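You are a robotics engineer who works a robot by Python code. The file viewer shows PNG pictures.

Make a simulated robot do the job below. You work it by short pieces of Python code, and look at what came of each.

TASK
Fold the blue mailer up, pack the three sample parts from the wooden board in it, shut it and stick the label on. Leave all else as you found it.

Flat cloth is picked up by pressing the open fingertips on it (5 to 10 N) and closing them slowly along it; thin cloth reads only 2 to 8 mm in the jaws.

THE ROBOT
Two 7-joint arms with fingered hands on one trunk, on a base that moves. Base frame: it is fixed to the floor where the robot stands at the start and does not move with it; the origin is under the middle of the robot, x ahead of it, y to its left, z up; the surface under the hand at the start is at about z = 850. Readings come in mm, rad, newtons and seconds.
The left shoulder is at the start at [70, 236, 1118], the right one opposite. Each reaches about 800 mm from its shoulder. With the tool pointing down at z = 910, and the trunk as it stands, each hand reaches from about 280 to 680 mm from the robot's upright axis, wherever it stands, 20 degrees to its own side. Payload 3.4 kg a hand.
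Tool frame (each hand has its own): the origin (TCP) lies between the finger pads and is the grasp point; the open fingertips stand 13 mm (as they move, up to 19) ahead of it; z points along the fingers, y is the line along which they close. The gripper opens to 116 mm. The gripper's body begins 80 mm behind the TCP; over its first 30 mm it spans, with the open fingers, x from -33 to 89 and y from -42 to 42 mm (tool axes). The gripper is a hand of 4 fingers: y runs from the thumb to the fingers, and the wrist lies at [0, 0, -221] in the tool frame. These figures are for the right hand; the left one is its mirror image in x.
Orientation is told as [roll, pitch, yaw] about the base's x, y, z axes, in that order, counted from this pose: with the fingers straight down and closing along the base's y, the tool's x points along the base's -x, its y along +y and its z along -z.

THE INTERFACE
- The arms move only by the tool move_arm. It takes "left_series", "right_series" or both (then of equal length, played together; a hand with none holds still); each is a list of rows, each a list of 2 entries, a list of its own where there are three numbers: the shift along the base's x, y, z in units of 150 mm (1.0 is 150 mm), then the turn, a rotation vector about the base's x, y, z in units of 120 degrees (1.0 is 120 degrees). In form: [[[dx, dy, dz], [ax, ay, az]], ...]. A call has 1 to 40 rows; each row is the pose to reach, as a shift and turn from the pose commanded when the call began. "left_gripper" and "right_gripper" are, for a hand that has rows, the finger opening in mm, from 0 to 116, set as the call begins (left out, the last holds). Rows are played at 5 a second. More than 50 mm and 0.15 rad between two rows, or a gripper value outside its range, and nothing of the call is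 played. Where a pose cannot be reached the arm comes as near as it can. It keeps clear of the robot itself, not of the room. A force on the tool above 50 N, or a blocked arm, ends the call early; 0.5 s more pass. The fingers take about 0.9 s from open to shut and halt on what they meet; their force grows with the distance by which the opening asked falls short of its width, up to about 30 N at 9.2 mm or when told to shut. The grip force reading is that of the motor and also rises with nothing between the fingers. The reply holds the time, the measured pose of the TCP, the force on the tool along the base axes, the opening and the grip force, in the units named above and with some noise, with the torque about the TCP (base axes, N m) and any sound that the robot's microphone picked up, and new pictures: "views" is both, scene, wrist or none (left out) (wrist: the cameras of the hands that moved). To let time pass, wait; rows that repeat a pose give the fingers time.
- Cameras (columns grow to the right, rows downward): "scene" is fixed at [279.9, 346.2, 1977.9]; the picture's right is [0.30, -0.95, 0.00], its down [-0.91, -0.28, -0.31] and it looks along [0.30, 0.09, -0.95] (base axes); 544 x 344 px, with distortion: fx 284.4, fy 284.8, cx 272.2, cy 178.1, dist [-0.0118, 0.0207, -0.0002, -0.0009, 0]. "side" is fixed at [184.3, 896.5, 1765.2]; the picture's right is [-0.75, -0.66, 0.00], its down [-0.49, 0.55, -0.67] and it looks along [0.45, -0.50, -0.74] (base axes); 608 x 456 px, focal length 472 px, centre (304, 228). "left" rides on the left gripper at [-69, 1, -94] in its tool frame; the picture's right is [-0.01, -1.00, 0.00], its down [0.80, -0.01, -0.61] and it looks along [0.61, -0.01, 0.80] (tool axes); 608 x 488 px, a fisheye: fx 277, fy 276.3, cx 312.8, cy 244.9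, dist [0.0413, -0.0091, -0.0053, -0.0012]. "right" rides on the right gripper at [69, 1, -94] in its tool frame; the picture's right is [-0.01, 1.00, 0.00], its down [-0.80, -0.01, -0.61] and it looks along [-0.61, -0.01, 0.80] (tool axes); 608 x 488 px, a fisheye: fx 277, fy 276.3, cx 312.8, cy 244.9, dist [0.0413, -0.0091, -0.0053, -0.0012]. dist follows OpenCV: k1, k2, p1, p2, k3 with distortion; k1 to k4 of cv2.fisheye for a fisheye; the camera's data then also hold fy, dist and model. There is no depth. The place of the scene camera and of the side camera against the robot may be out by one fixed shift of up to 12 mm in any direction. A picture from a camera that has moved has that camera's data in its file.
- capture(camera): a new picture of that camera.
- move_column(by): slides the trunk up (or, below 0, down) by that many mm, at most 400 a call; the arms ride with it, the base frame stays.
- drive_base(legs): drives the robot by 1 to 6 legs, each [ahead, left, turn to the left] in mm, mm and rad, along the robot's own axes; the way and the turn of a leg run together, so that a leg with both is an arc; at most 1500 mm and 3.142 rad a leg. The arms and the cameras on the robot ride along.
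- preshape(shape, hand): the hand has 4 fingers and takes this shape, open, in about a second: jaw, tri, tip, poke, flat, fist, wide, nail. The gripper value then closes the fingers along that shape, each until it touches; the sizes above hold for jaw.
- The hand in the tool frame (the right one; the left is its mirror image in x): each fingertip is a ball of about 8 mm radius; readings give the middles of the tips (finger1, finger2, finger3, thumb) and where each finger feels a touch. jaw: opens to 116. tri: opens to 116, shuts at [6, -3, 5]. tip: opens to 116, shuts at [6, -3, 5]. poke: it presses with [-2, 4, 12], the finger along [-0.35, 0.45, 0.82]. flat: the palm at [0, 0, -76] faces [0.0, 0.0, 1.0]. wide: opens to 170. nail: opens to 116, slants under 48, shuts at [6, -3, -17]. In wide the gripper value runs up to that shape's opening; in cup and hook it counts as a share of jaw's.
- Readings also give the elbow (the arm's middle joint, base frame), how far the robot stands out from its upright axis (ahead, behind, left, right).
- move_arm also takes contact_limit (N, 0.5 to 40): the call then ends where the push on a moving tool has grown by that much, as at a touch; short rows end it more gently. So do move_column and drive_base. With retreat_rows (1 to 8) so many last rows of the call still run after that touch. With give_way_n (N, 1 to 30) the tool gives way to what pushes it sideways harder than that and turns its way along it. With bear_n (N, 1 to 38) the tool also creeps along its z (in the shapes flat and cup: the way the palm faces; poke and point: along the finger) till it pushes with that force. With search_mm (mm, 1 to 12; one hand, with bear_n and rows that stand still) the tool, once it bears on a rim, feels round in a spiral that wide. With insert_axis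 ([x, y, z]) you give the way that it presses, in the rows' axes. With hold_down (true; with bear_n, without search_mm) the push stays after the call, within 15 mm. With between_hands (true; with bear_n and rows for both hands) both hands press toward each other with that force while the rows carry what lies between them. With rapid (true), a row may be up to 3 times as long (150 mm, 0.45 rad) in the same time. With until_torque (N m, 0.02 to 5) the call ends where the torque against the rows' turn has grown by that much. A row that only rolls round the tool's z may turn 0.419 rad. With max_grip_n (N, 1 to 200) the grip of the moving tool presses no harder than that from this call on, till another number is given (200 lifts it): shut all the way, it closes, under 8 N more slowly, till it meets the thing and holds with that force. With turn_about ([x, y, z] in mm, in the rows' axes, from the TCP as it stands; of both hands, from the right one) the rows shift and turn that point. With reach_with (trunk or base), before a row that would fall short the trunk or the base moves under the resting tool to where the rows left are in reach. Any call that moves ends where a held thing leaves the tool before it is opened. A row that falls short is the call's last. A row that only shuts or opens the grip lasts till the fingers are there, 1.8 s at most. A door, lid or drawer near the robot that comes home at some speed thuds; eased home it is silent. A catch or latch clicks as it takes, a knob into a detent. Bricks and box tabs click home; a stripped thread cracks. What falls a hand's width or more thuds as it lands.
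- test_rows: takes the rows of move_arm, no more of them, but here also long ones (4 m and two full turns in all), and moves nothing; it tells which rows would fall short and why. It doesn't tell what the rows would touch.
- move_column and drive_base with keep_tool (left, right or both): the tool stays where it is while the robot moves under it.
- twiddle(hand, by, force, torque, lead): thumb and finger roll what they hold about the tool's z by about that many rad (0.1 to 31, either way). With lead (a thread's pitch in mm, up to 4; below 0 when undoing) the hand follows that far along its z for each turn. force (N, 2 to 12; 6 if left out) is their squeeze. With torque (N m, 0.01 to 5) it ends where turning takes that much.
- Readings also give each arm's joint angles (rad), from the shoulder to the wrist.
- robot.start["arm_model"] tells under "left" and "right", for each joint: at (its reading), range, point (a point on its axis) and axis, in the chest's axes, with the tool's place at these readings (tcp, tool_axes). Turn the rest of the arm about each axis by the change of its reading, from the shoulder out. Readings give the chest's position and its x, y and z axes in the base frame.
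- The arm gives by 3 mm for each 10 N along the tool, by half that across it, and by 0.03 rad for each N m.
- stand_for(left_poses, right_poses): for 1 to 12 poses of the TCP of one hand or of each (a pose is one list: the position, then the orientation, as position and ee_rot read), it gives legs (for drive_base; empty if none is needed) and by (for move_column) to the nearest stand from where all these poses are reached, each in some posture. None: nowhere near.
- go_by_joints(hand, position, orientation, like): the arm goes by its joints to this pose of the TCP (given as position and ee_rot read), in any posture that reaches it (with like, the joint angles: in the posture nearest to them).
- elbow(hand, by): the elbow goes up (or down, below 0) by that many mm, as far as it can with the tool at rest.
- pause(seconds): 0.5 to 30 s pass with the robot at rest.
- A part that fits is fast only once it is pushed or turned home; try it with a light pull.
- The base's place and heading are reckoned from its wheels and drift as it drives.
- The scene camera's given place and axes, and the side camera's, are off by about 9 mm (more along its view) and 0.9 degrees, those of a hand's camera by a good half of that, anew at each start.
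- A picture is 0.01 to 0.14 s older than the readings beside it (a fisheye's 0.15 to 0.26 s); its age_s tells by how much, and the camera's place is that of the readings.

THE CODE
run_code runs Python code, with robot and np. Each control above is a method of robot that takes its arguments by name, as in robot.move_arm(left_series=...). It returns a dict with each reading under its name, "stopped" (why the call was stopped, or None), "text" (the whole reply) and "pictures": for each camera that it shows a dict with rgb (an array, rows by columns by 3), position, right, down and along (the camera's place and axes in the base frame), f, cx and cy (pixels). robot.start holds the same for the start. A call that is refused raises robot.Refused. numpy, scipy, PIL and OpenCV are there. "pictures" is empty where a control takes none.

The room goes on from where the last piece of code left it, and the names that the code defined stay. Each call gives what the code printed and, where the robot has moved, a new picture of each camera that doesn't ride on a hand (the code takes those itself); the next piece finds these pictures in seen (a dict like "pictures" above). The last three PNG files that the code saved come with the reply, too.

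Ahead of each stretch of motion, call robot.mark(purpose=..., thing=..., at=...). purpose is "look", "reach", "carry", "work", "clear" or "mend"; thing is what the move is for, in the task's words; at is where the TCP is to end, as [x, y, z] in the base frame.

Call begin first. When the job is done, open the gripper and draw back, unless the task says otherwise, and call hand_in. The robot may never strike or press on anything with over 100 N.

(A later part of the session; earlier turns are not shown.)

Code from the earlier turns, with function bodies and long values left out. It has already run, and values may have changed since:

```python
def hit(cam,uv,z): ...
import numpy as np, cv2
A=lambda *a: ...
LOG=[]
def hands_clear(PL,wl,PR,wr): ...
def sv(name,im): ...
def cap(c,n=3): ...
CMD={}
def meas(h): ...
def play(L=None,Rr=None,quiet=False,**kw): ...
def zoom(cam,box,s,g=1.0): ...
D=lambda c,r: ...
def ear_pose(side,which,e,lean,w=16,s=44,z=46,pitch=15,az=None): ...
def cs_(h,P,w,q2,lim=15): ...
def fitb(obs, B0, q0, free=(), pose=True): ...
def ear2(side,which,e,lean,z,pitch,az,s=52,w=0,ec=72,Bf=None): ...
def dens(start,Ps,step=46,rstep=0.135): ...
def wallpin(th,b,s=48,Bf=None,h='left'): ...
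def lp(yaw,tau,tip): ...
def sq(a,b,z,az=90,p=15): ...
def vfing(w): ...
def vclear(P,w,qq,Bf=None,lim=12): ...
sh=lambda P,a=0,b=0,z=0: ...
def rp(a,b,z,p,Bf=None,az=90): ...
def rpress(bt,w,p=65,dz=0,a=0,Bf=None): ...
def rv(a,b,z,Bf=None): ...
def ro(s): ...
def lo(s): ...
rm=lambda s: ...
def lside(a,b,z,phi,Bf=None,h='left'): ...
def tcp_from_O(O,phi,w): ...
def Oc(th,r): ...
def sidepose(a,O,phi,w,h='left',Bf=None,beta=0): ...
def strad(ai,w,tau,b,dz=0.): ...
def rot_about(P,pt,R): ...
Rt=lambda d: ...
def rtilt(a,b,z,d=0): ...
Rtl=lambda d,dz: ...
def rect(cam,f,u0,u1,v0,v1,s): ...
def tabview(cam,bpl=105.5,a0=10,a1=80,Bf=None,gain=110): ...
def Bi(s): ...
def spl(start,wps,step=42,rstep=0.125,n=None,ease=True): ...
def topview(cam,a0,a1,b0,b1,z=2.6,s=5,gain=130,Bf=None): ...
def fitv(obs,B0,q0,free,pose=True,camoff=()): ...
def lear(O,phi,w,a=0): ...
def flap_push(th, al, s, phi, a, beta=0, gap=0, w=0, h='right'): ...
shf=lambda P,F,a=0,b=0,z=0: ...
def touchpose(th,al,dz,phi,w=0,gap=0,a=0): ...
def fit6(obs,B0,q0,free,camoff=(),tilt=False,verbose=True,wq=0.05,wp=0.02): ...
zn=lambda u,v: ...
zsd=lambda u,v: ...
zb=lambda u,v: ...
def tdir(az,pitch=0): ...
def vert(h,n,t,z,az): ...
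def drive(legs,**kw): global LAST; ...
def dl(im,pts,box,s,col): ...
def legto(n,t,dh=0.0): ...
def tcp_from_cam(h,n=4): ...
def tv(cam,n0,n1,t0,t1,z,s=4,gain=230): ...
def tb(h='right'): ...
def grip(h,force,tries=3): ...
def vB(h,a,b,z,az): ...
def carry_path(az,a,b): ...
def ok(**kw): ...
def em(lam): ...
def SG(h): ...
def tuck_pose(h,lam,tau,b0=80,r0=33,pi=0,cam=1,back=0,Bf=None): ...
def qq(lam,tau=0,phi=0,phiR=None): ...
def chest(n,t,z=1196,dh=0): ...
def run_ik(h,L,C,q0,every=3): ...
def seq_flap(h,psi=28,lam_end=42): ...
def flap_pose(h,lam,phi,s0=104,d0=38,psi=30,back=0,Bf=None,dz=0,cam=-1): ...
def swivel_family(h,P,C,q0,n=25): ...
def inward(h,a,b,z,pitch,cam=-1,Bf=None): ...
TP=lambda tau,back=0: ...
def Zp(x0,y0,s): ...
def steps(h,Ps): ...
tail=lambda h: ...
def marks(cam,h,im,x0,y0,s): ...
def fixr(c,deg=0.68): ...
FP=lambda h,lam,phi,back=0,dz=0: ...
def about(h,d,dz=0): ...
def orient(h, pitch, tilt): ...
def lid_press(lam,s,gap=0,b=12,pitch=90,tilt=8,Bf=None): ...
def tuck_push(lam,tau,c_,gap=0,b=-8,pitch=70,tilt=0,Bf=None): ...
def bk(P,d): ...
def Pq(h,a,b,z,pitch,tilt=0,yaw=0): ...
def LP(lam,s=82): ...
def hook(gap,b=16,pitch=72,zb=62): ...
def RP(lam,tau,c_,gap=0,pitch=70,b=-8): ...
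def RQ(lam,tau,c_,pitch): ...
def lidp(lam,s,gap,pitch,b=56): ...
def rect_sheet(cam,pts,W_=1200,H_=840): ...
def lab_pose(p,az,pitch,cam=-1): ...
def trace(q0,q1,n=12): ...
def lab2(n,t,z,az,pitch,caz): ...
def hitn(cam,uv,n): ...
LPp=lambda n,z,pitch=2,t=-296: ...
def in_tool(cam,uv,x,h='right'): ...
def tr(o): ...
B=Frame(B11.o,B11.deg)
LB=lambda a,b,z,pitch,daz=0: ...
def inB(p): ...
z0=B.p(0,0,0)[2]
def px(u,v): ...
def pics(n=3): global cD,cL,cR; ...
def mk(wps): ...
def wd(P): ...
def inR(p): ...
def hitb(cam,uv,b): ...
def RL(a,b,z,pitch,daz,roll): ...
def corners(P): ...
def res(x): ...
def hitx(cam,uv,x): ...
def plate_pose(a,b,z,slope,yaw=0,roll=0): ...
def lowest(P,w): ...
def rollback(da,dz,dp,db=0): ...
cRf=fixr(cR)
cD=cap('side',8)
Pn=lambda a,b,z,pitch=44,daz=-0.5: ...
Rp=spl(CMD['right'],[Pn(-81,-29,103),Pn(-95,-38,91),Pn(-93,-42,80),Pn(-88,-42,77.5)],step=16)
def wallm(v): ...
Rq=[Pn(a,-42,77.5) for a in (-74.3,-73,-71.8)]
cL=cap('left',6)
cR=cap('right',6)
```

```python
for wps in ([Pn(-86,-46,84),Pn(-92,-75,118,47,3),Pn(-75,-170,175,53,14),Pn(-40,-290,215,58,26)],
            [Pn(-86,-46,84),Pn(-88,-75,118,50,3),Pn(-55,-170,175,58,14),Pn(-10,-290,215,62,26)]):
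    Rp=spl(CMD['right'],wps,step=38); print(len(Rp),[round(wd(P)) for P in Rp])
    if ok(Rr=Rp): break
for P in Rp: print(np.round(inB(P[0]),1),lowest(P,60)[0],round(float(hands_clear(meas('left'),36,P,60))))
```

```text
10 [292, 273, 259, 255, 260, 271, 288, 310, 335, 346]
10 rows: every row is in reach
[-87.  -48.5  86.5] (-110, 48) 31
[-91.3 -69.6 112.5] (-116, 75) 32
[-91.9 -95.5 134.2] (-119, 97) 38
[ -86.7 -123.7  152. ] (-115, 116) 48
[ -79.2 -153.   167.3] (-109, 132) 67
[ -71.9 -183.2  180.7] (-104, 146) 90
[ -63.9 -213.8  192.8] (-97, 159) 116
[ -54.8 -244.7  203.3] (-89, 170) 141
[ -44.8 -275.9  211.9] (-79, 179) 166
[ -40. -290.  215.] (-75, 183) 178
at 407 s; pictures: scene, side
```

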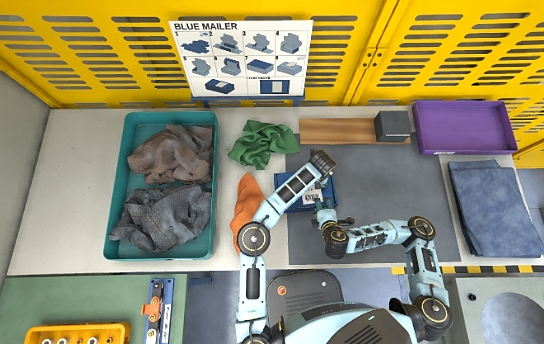

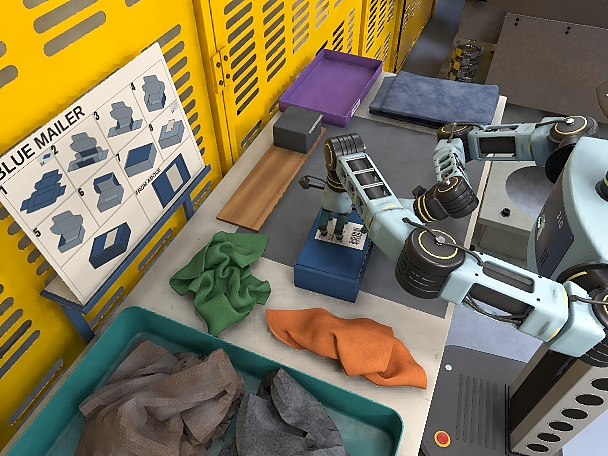

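```python
robot.mark(purpose="clear",thing="blue mailer",at=[float(x) for x in Rp[-1][0]])
r=play(Rr=Rp,right_gripper=60)
pics()
```

```text
t 409.4 stopped: None ['left_still pressing with: 12', 'left_touch: [[-17.7, 28.2, 14.0], [19.7, 28.0, 14.1], [19.5, -28.6, 13.9], [-16.7, -28.3, 14.5]]', "right joints allow a turn about the tool's z of: [5.76, 0.0]", 'stops so far: 1, the hardest at 54 N']
  left box pos [ 12.5 -21.7  87.5] err [-2.5 -2.  -2. ] 0.007 F [-0.2  1.4 12.4] T [ 0.09 -0.05 -0.05] w 36.2 g 0.1
  right box pos [ -38.  -291.1  212.4] err [ 2.  -1.1 -2.6] 0.006 F [-0.4 -0.1 -0.2] T [ 0.01 -0.02 -0.04] w 59.4 g 0.1
at 409 s; pictures: scene, side, a.png, b.png, c.png
```

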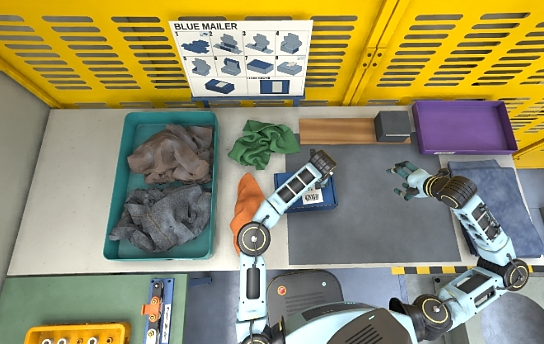

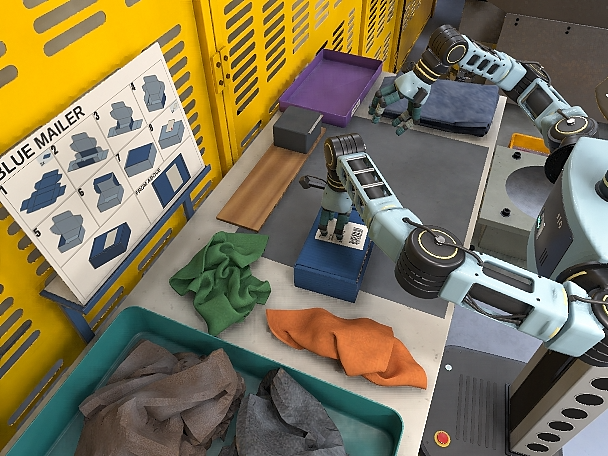

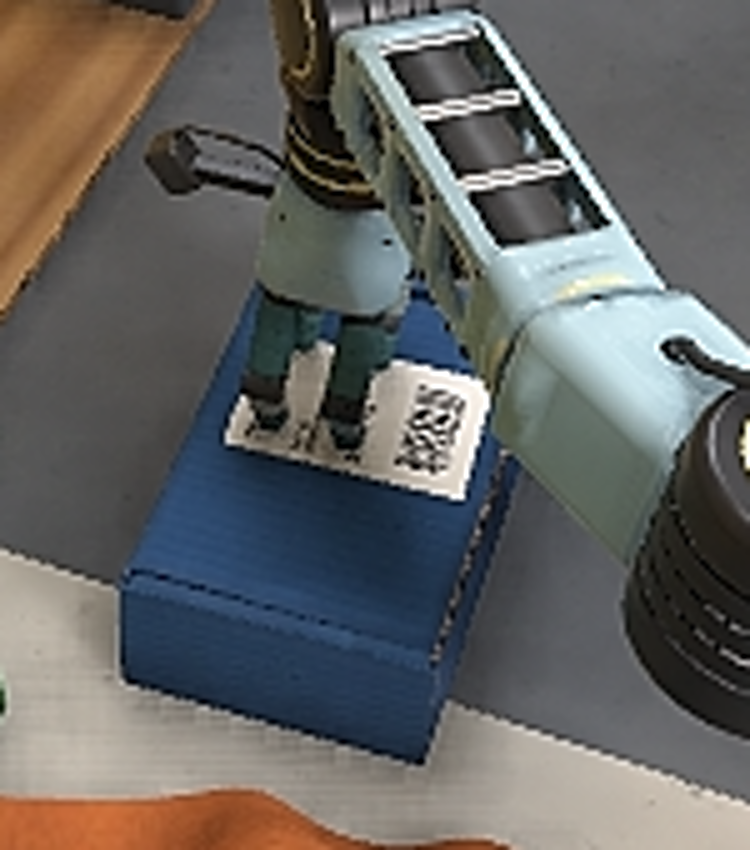

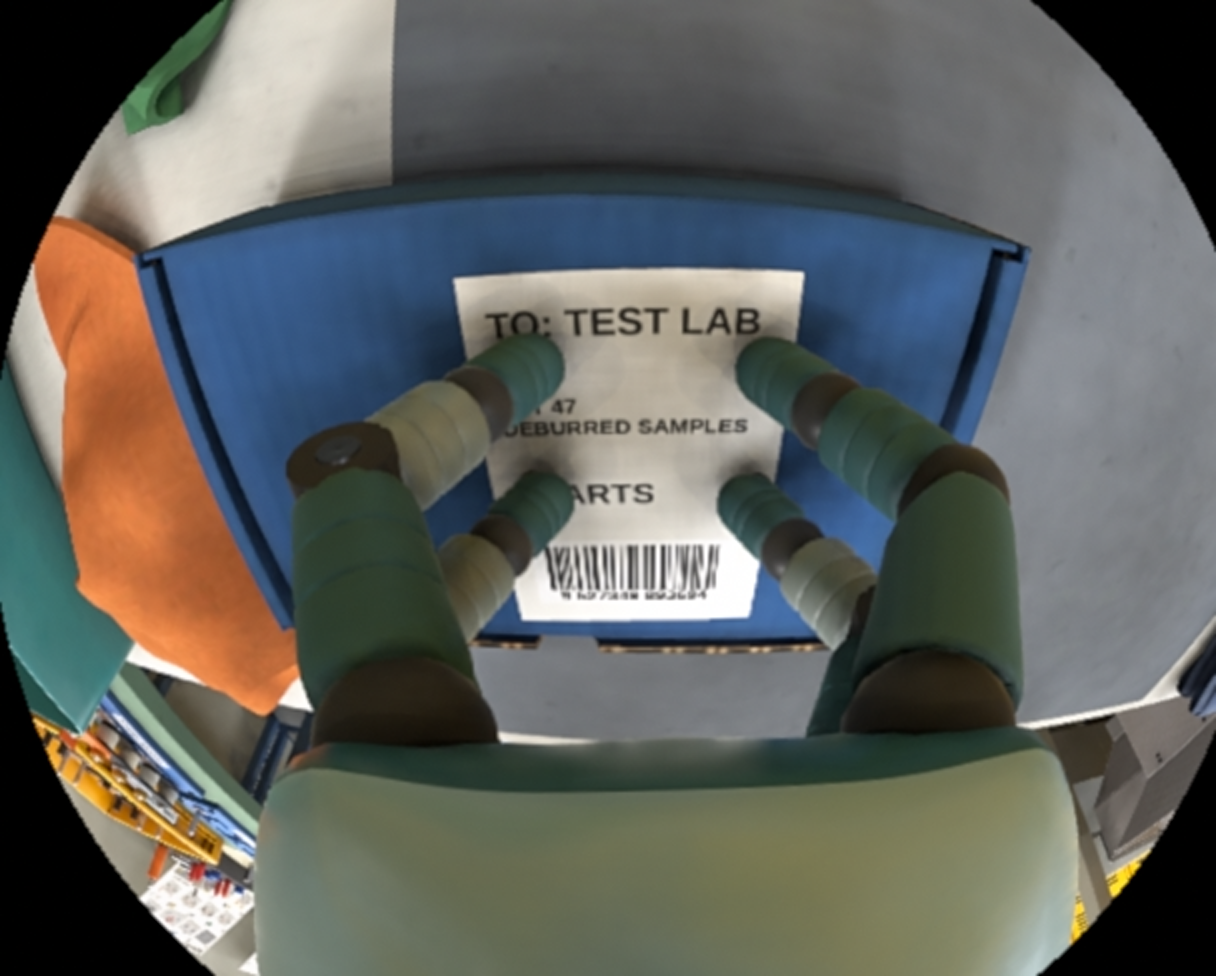

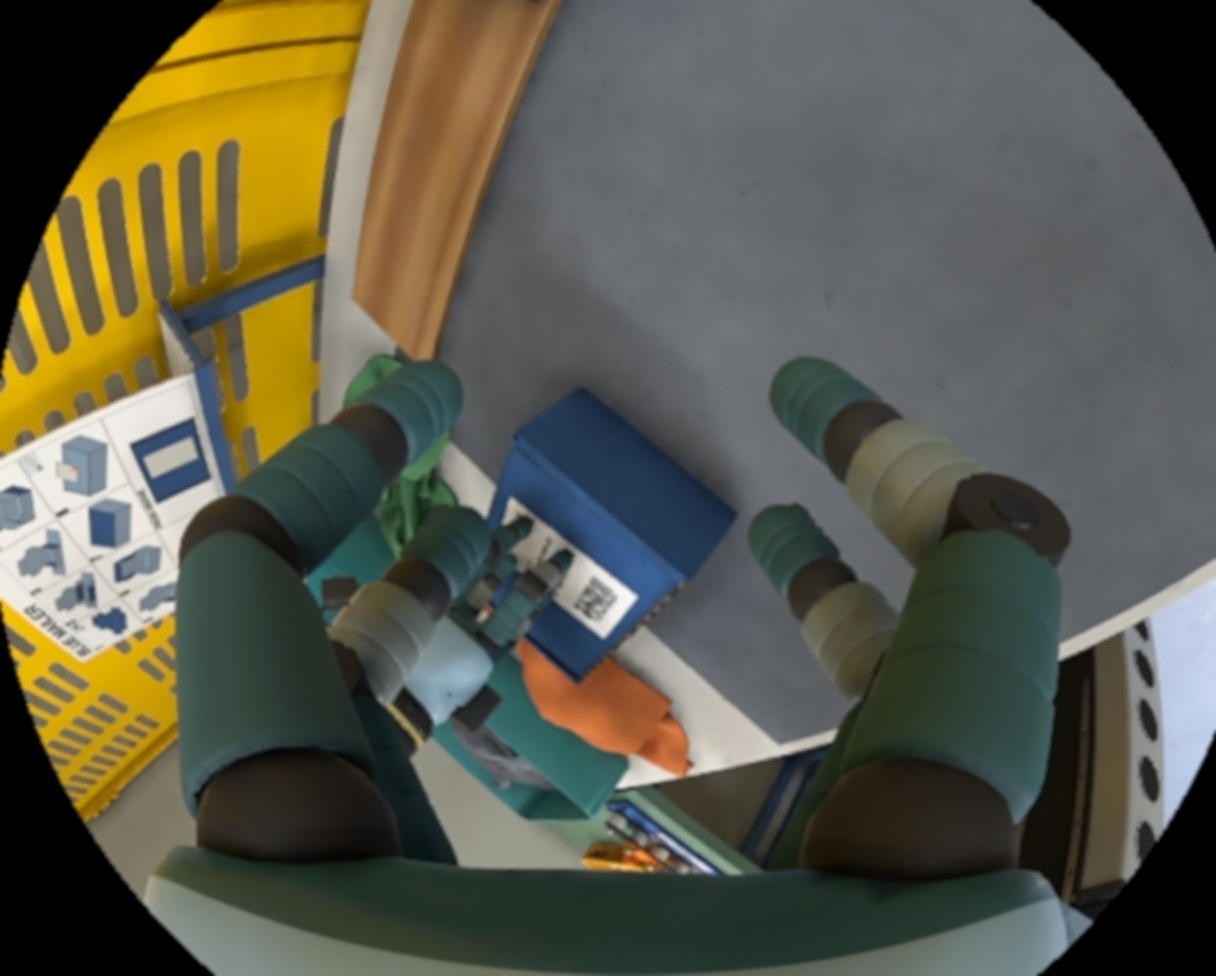

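```python
for l in LOG:
    try:
        t=l['time']
    except Exception: continue
    if 335<t<368:
        print(round(t,1),'L',np.round(inB(l['left_position']),0),np.round(B.R.T@np.array(l['left_contact_force']),1),l['left_width'],'R',np.round(inB(l['right_position']),0),np.round(B.R.T@np.array(l['right_contact_force']),1),l['right_width'],(l['stopped'] or '')[:30])
```

```text
338.5 L [  6.  99. 176.] [-0.6 -0.3  0.3] 0.0 R [ 12. -98. 176.] [ 1.4 -1.8 -0.5] 0.7 
342.6 L [-49.  97. 127.] [-0.6  1.5  5.9] 0.3 R [-41. -99. 131.] [0.6 0.3 0.4] 0.1 
346.8 L [ 20.  15. 155.] [2.  2.1 2.9] 19.1 R [ -41. -100.  131.] [-2.3  0.2  0.4] 0.4 
350.2 L [ 20.  17. 153.] [ 2.  -0.7  0.7] 18.9 R [-105.   -7.  209.] [0.7 0.3 0.6] 18.4 
353.0 L [  2.  17. 141.] [-1.4  0.7 -0.5] 18.9 R [-117.   -2.  115.] [-2.   0.2  1.4] 16.8 
354.9 L [96. 16. 73.] [ 3.2 -0.1  1.4] 50.0 R [-117.   -2.  115.] [-3.2  0.5  3.3] 18.8 
356.6 L [96. 16. 73.] [ 2.9 -1.5  0.6] 50.2 R [-94.  -5. 114.] [-5.1  0.3  2.8] 18.3 
358.2 L [96. 16. 73.] [ 3.3 -1.9  1.9] 49.8 R [-96.  -6.  96.] [-3.3 -0.1  2.2] 17.1 
360.3 L [ 15.  62. 118.] [0.5 0.3 0.6] 50.3 R [-96.  -4.  87.] [-1.7  0.   0.4] 18.0 
361.3 L [ 13.  63. 118.] [ 0.4 -0.4  1.7] 50.3 R [-105.   -7.   87.] [0.1 0.5 0.5] 18.0 stopped in row 3 (right hand):
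362.9 L [-5. 47. 97.] [1.5 0.1 2.3] 50.1 R [-129. -109.  119.] [-0.2  0.2  0.1] 26.3 
364.4 L [-7. 46. 85.] [ 1.  -0.3  6.3] 50.0 R [-129. -109.  119.] [0.2 0.5 0.2] 26.3
at 409 s; pictures: none, as the robot has not moved
```

```python
def NP(a,b,dz=0,p=81):
    zl=72.7+0.031*(a+6.3)+dz; pr=np.radians(p)
    return Pq('left',a+19.3*np.sin(pr)-14.2*np.cos(pr),b,zl+19.3*np.cos(pr)+14.2*np.sin(pr),p)
bc=lambda a: -18.7+0.0283*(a+5.5)
m=meas('left'); CMD['left']=(m[0]+A(0,0,-3.6),CMD['left'][1])
Lp=[NP(-5,-20.8,4,87.8),NP(6,-17,9,86),NP(23,-11.5,10,83.7),NP(38,-6.5,7,81.7),NP(44,bc(44)+12,3,81)]
assert ok(L=Lp)
robot.mark(purpose="work",thing="label",at=[float(x) for x in NP(-55,bc(-55)+12)[0]])
r=play(L=Lp[:2]); 
r=play(L=Lp[2:],left_gripper=17)
c0=cap('left',4)
sv('a.png',zoom(c0,(0,0,608,488),2,1))
```

```text
5 rows: every row is in reach
t 410.5 stopped: None ["left joints allow a turn about the tool's z of: [2.269, -3.665]", 'stops so far: 1, the hardest at 54 N']
  left box pos [ 23.6 -16.7  97.1] err [-0.7  0.3 -0.5] 0.005 F [-0.4  0.2 -1.1] T [ 0.02 -0.01 -0.02] w 36.2 g 0.0
  right box pos [ -36.7 -291.2  212.8] err [ 3.3 -1.2 -2.2] 0.003 F [ 0.2 -0.4 -0.1] T [ 0.01 -0.    0.01] w 59.4 g 0.1
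t 412.3 stopped: None ['left_touch: [-, -, [23.1, -18.0, 14.3], -]', "left joints allow a turn about the tool's z of: [2.269, -3.665]", 'stops so far: 1, the hardest at 54 N']
  left box pos [60.7 -3.7 91. ] err [-0.1  1.6 -3.3] 0.002 F [-0.7 -0.3  1.1] T [-0.02  0.01  0.02] w 16.8 g 0.1
  right box pos [ -36.9 -291.1  212.8] err [ 3.1 -1.1 -2.2] 0.003 F [ 0.8  0.3 -0.5] T [-0.01  0.01  0.  ] w 59.4 g 0.0
at 412 s; pictures: scene, side, a.png
```

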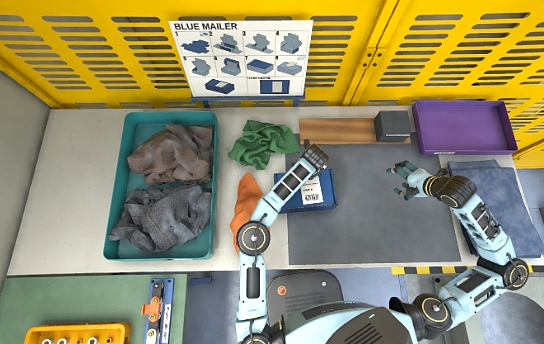

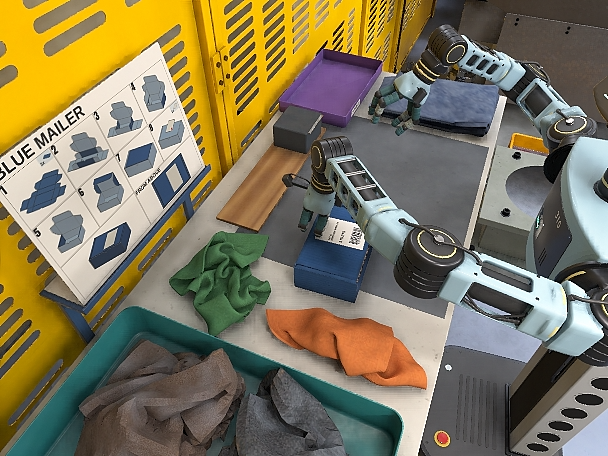

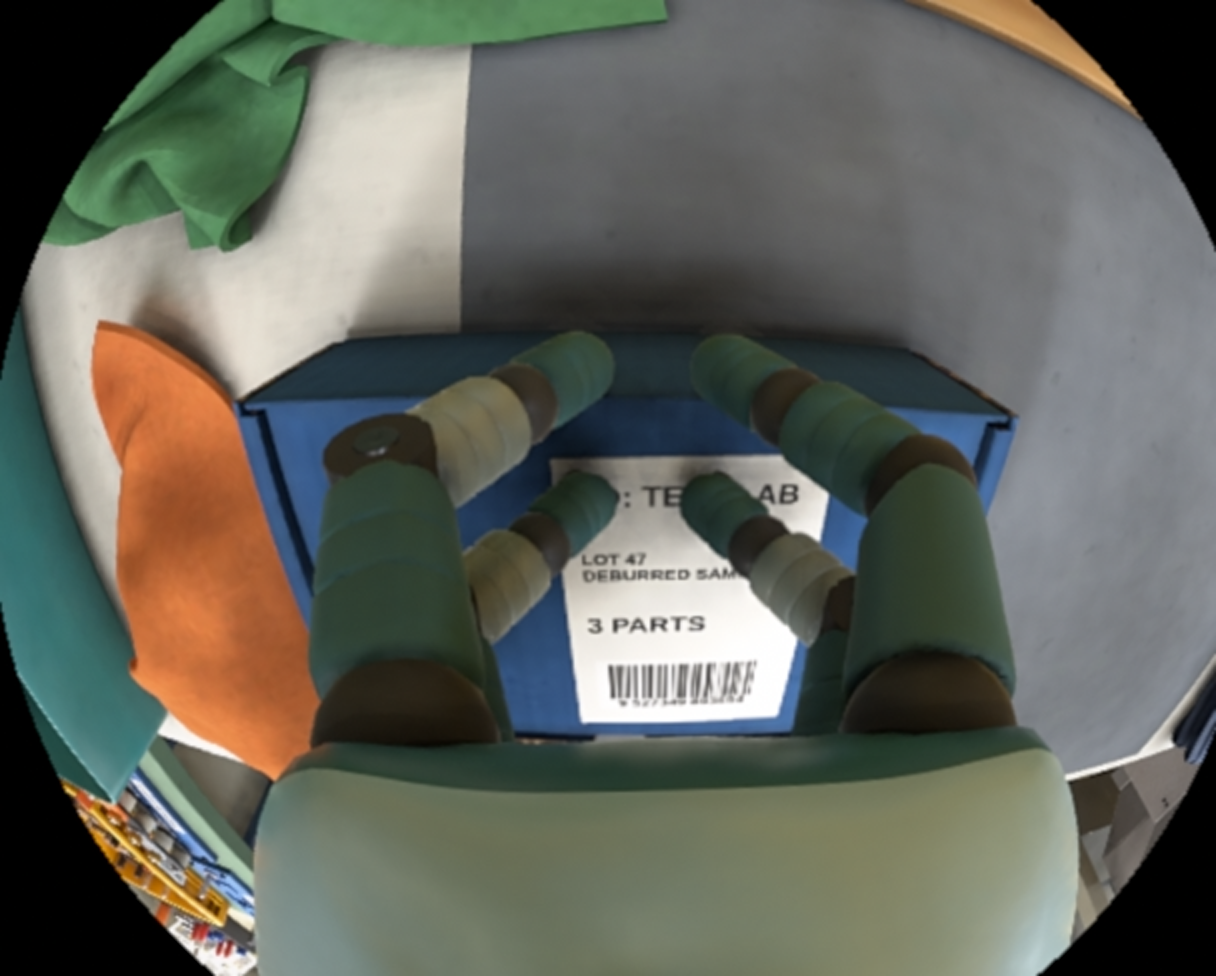

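```python
def labm(c):
    # label corners and lid's back edge from the picture, in the mailer's frame
    im=c['rgb'].astype(float); 
    g=np.mgrid[-80:80:0.5,-70:35:0.5]
    return None
for nm,uv,z in (('fl',(551,460),74.5),('fe',(780,455),74.5),('nl',(581,722),71.5),('nr',(779,717),71.5),('back',(650,398),75.5),('outL',(235,402),75),('outR',(1020,417),75)):
    print(nm,np.round(inB(hit(c0,px(*uv),z0+z)),1))
CMD['left']=NP(44,bc(44)+13.3,0)
Lp=[NP(44,bc(44)+12.6),NP(44,bc(44)+12.2),NP(44,bc(44)+12),NP(44,bc(44)+12),NP(42,bc(42)+12),NP(37,bc(37)+12),NP(31,bc(31)+12)]
r=play(L=Lp,bear_n=12,hold_down=True)
c1=cap('left',4); sv('a.png',zoom(c1,(0,0,608,488),2,1))
```

```text
fl [50.5 21.5 74.5]
fe [ 52.5 -37.9  74.5]
nl [-61.4  18.6  71.5]
nr [-60.5 -57.8  71.5]
back [67.9 -3.5 75.5]
outL [ 69.8 113.1  75. ]
outR [  67.  -110.8   75. ]
t 414.3 stopped: None ['left_still pressing with: 12', 'left_touch: [-, [23.1, 16.0, 13.0], [22.9, -15.6, 13.3], -]', "left joints allow a turn about the tool's z of: [2.269, -3.665]", 'stops so far: 1, the hardest at 54 N']
  left box pos [49.  -2.8 91.1] err [1.2 2.9 0.2] 0.004 F [ 4.4  1.  13.5] T [ 0.05  0.2  -0.01] w 16.5 g 0.0
  right box pos [ -37.2 -291.1  212.8] err [ 2.8 -1.1 -2.2] 0.004 F [ 0.8 -0.2  0.2] T [0.03 0.02 0.  ] w 59.4 g 0.0
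at 414 s; pictures: scene, side, a.png
```

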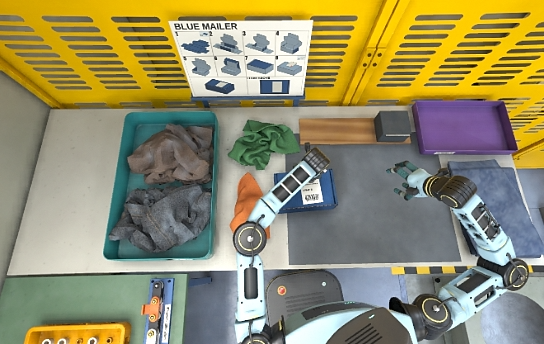

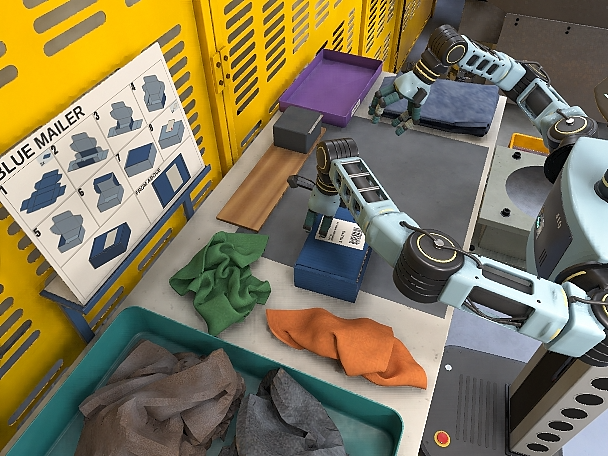

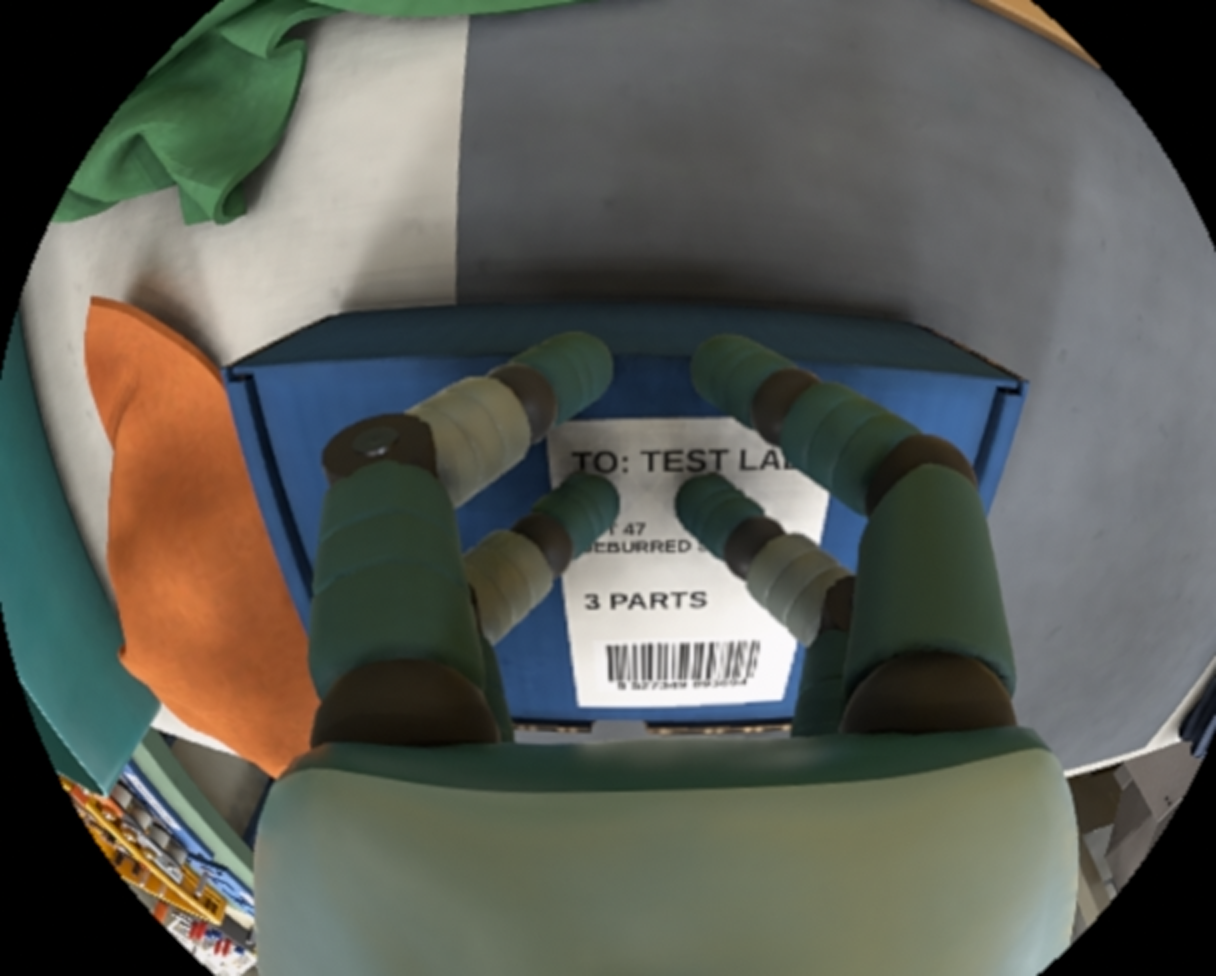

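```python
for nm,uv,z in (('fe1',(565,420),74.5),('fe2',(735,417),74.5),('nl',(578,707),71.5),('nr',(783,701),71.5),('back',(650,355),75.5)):
    print(nm,np.round(inB(hit(c1,px(*uv),z0+z)),1))
CMD['left']=NP(31.5,-3.3,0)
Lp=[NP(a,bc(a)+13) for a in (26,18,9,0,-9,-18,-27,-36,-44,-50,-54)]
assert ok(L=Lp)
r=play(L=Lp,bear_n=12,hold_down=True)
zz=inB(r['left_position'])[2]-inB(Lp[-1][0])[2]; print('height against the lid plane',round(zz,1))
c2=cap('left',4); sv('a.png',zoom(c2,(0,0,608,488),2,1))
```

```text
fe1 [50.9 15.2 74.5]
fe2 [ 52.1 -26.4  74.5]
nl [-60.8  16.9  71.5]
nr [-59.5 -58.4  71.5]
back [67.6 -5.1 75.5]
11 rows: every row is in reach
t 417.0 stopped: None ['left_still pressing with: 12', 'left_touch: [-, [23.0, 16.3, 14.0], [23.4, -18.2, 14.5], -]', "left joints allow a turn about the tool's z of: [2.618, -3.316]", 'stops so far: 1, the hardest at 54 N']
  left box pos [-36.7  -8.4  88.5] err [ 0.4 -1.3  0.2] 0.003 F [ 6.2 -0.5 15. ] T [ 0.1   0.22 -0.03] w 16.6 g 0.1
  right box pos [ -37.2 -291.   213. ] err [ 2.8 -1.  -2. ] 0.004 F [ 0.3 -0.3 -0.1] T [-0.02 -0.01 -0.03] w 59.4 g 0.1
height against the lid plane 0.2
at 417 s; pictures: scene, side, a.png
```

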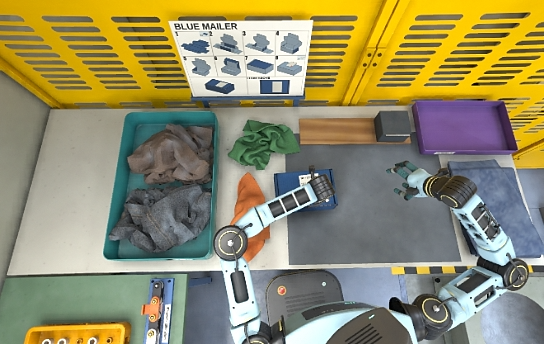

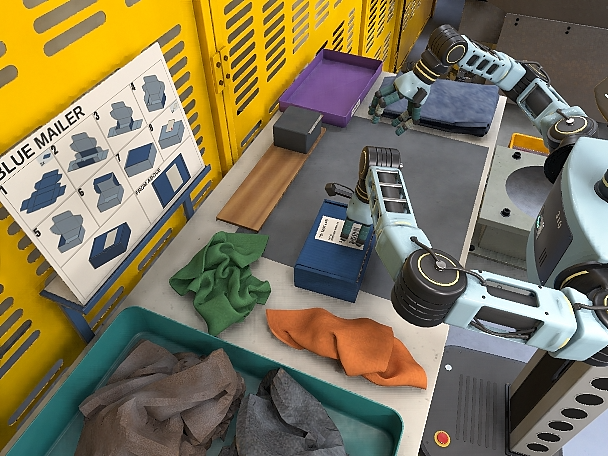

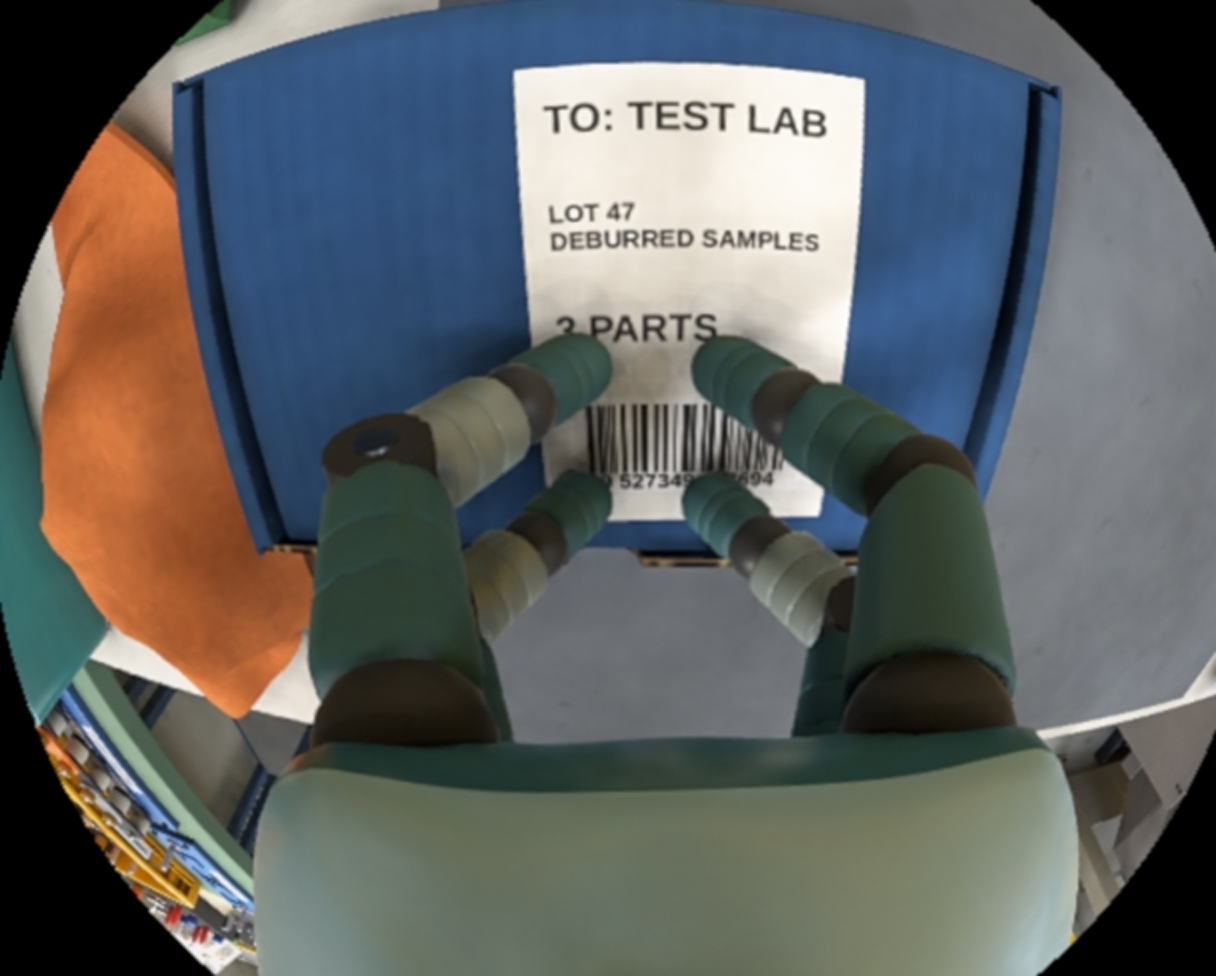

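```python
CMD['left']=NP(-54,-8.2,0)
Lp=[NP(-55,-13),NP(-55.5,-20),NP(-55,-27),NP(-53,-32.5)]+[NP(a,bc(a)-13.5) for a in (-47,-39,-30,-21,-12,-3,6,15,24,32,39,43,45)]
assert ok(L=Lp)
robot.mark(purpose="work",thing="label",at=[float(x) for x in Lp[-1][0]])
r=play(L=Lp,bear_n=12,hold_down=True)
c3=cap('left',4); sv('a.png',zoom(c3,(0,0,608,488),2,1))
```

```text
17 rows: every row is in reach
t 420.9 stopped: None ['left_still pressing with: 12', 'left_touch: [-, [22.4, 18.9, 13.5], [23.0, -18.8, 13.9], -]', "left joints allow a turn about the tool's z of: [2.269, -3.665]", 'stops so far: 1, the hardest at 54 N']
  left box pos [ 58.1 -30.5  91.6] err [-3.7  0.2  0.3] 0.01 F [-2.6  0.8  9. ] T [0.02 0.27 0.01] w 17.4 g 0.0
  right box pos [ -38.9 -292.5  213.6] err [ 1.1 -2.5 -1.4] 0.004 F [-0.5  0.1 -1.1] T [ 0.02 -0.01  0.01] w 59.4 g 0.2
at 421 s; pictures: scene, side, a.png
```

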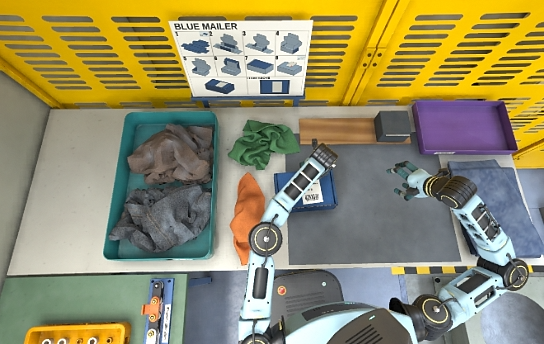

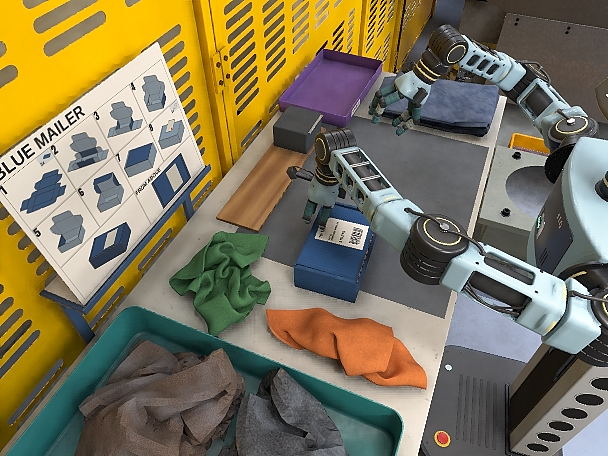

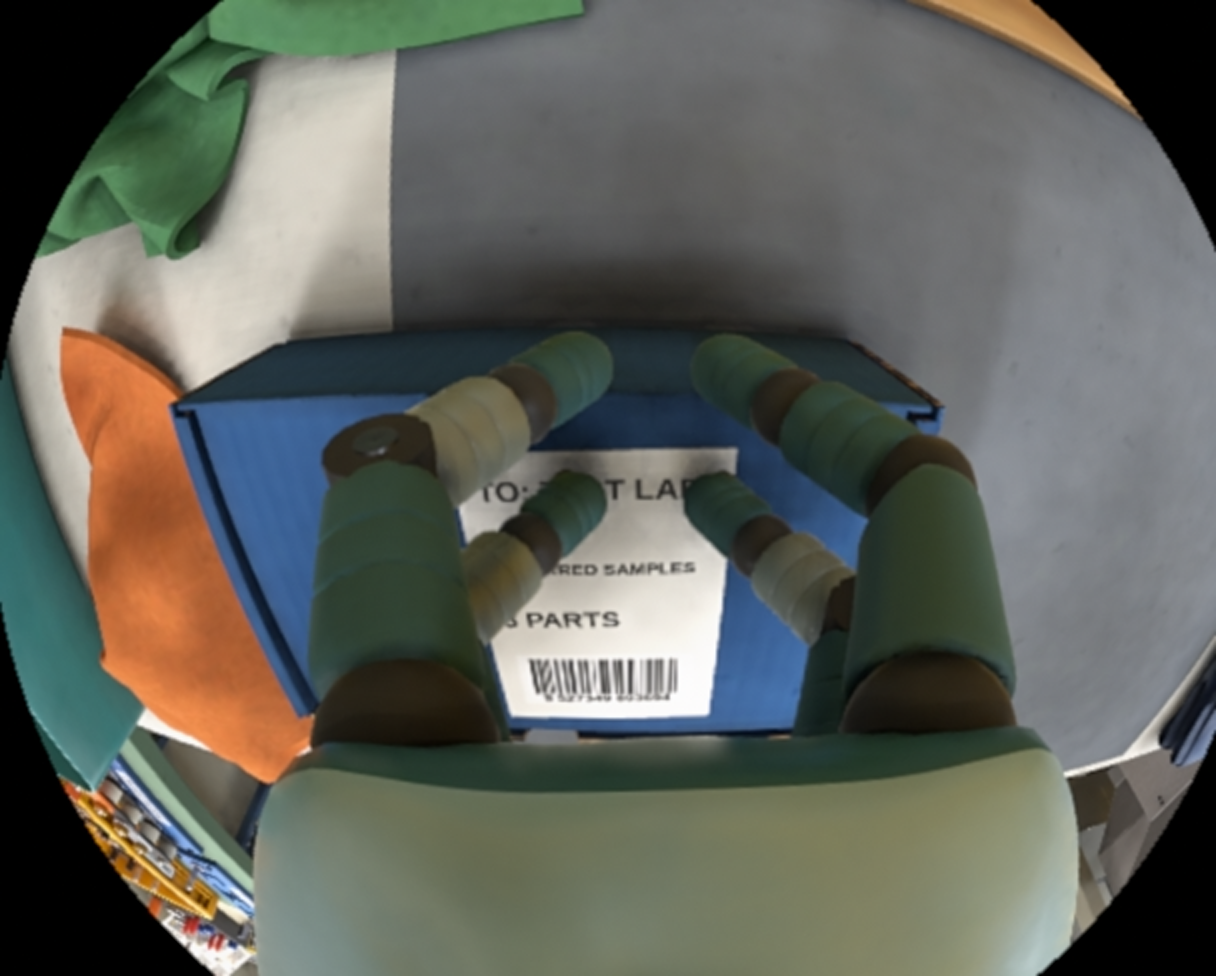

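```python
CMD['left']=NP(42,-30.5,0)
Lp=[NP(45,-28),NP(46.5,-22.5),NP(45,-18)]+[NP(a,bc(a)) for a in (39,31,22,13,4,-5,-14,-23,-32,-41,-48,-53,-56)]
assert ok(L=Lp)
robot.mark(purpose="work",thing="label",at=[float(x) for x in Lp[-1][0]])
r=play(L=Lp,bear_n=13)
c4=cap('left',4); sv('a.png',zoom(c4,(0,0,608,488),2,1))
m=meas('left'); CMD['left']=(m[0]+A(0,0,-3.6),CMD['left'][1])
for wps in ([sh(CMD['left'],-1,2,16),Pq('left',-42,25,150,79),Pq('left',-45,110,205,74,0,-4),Pq('left',-40,220,240,68,0,-12)],):
    Lq=spl(CMD['left'],wps,step=38); print(len(Lq)); ok(L=Lq)
for P in Lq: print(np.round(inB(P[0]),1))
```

```text
16 rows: every row is in reach
t 424.7 stopped: None ['left_touch: [-, [22.2, 22.7, 14.5], [22.7, -24.1, 14.5], -]', "left joints allow a turn about the tool's z of: [2.618, -3.316]", 'stops so far: 1, the hardest at 54 N']
  left box pos [-34.6 -19.5  88.9] err [4.5 0.6 0.7] 0.007 F [ 6.6 -2.1 21.7] T [ 0.12  0.31 -0.02] w 17.9 g 0.0
  right box pos [ -37.3 -291.8  213.7] err [ 2.7 -1.8 -1.3] 0.004 F [0.2 0.5 0.5] T [0.02 0.   0.01] w 59.4 g 0.1
9
9 rows: every row is in reach
[-36.2 -15.7 107.2]
[-40.    7.8 135.4]
[-43.   36.1 159.4]
[-44.5  66.3 181.2]
[-45.   98.6 199.6]
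[-44.7 132.7 214.5]
[-43.4 167.7 227.1]
[-41.3 203.6 236.8]
[-40. 220. 240.]
at 425 s; pictures: scene, side, a.png
```

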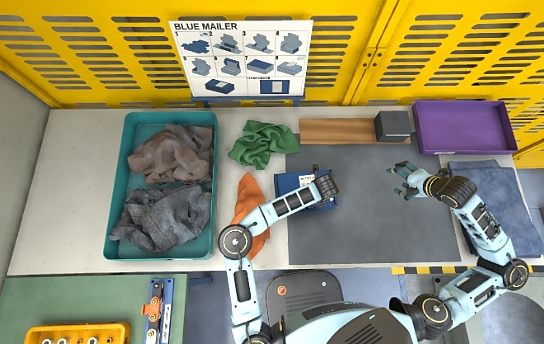

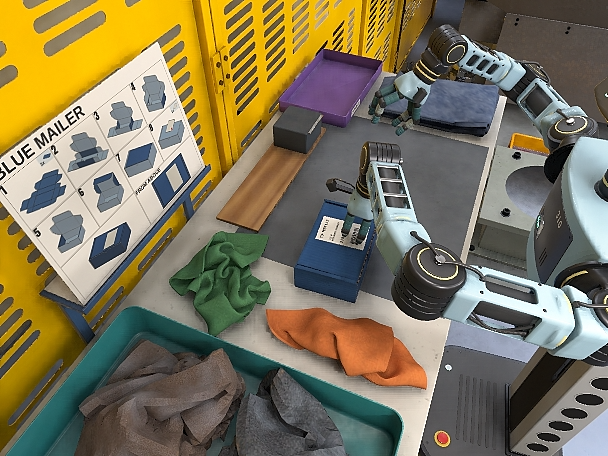

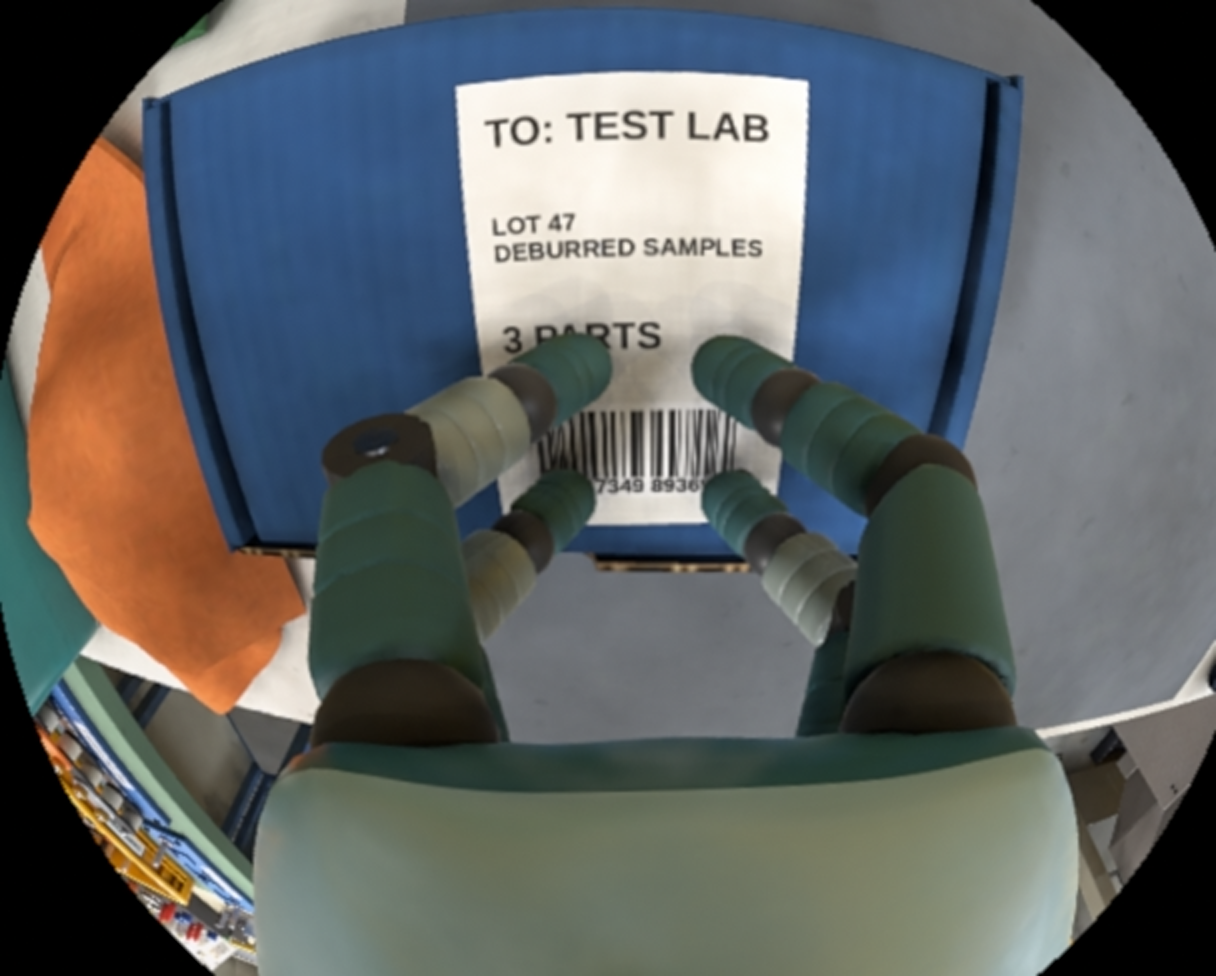

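```python
robot.mark(purpose="clear",thing="blue mailer",at=[float(x) for x in Lq[-1][0]])
CMD['left']=(m[0]+A(0,0,-6.5),CMD['left'][1])
Lq=[sh(CMD['left'],-0.5,0.5,12)]+spl(sh(CMD['left'],-0.5,0.5,12),[Pq('left',-38,-10,125,80),Pq('left',-42,30,165,78),Pq('left',-45,110,208,74,0,-4),Pq('left',-40,220,240,68,0,-12)],step=38)
assert ok(L=Lq)
r=play(L=Lq[:3])
c5=cap('left',6)
r=play(L=Lq[3:],left_gripper=60)
cD=cap('side',8); cS=cap('scene',8); cL=cap('left',6); cR=cap('right',6)
sv('a.png',zoom(c5,(0,0,608,488),2,1))
sv('b.png',zoom(cD,(270,170,400,320),7,0.9))
sv('c.png',zoom(cS,(0,0,544,344),2,1))
```

```text
10 rows: every row is in reach
t 425.9 stopped: None ["left joints allow a turn about the tool's z of: [2.618, -3.316]", 'stops so far: 1, the hardest at 54 N']
  left box pos [-42.5   5.6 147.2] err [-2.3 -0.6  1.4] 0.004 F [-0.6  1.5  0.2] T [ 0.    0.01 -0.04] w 16.9 g 0.0
  right box pos [ -36.6 -290.6  214.1] err [ 3.4 -0.6 -0.9] 0.005 F [-0.2 -0.9 -0.3] T [-0.03  0.    0.01] w 59.4 g 0.1
t 428.6 stopped: None ["left joints allow a turn about the tool's z of: [2.094, -3.84]", 'stops so far: 1, the hardest at 54 N']
  left box pos [-42.4 221.4 239.9] err [-2.4  1.4 -0.1] 0.002 F [-0.5  0.8 -1.2] T [ 0.01 -0.02 -0.02] w 59.1 g 0.0
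  right box pos [ -36.8 -290.1  214.1] err [ 3.2 -0.1 -0.9] 0.005 F [ 0.5 -0.   0. ] T [0.01 0.01 0.02] w 59.4 g 0.0
at 429 s; pictures: scene, side, a.png, b.png, c.png
```

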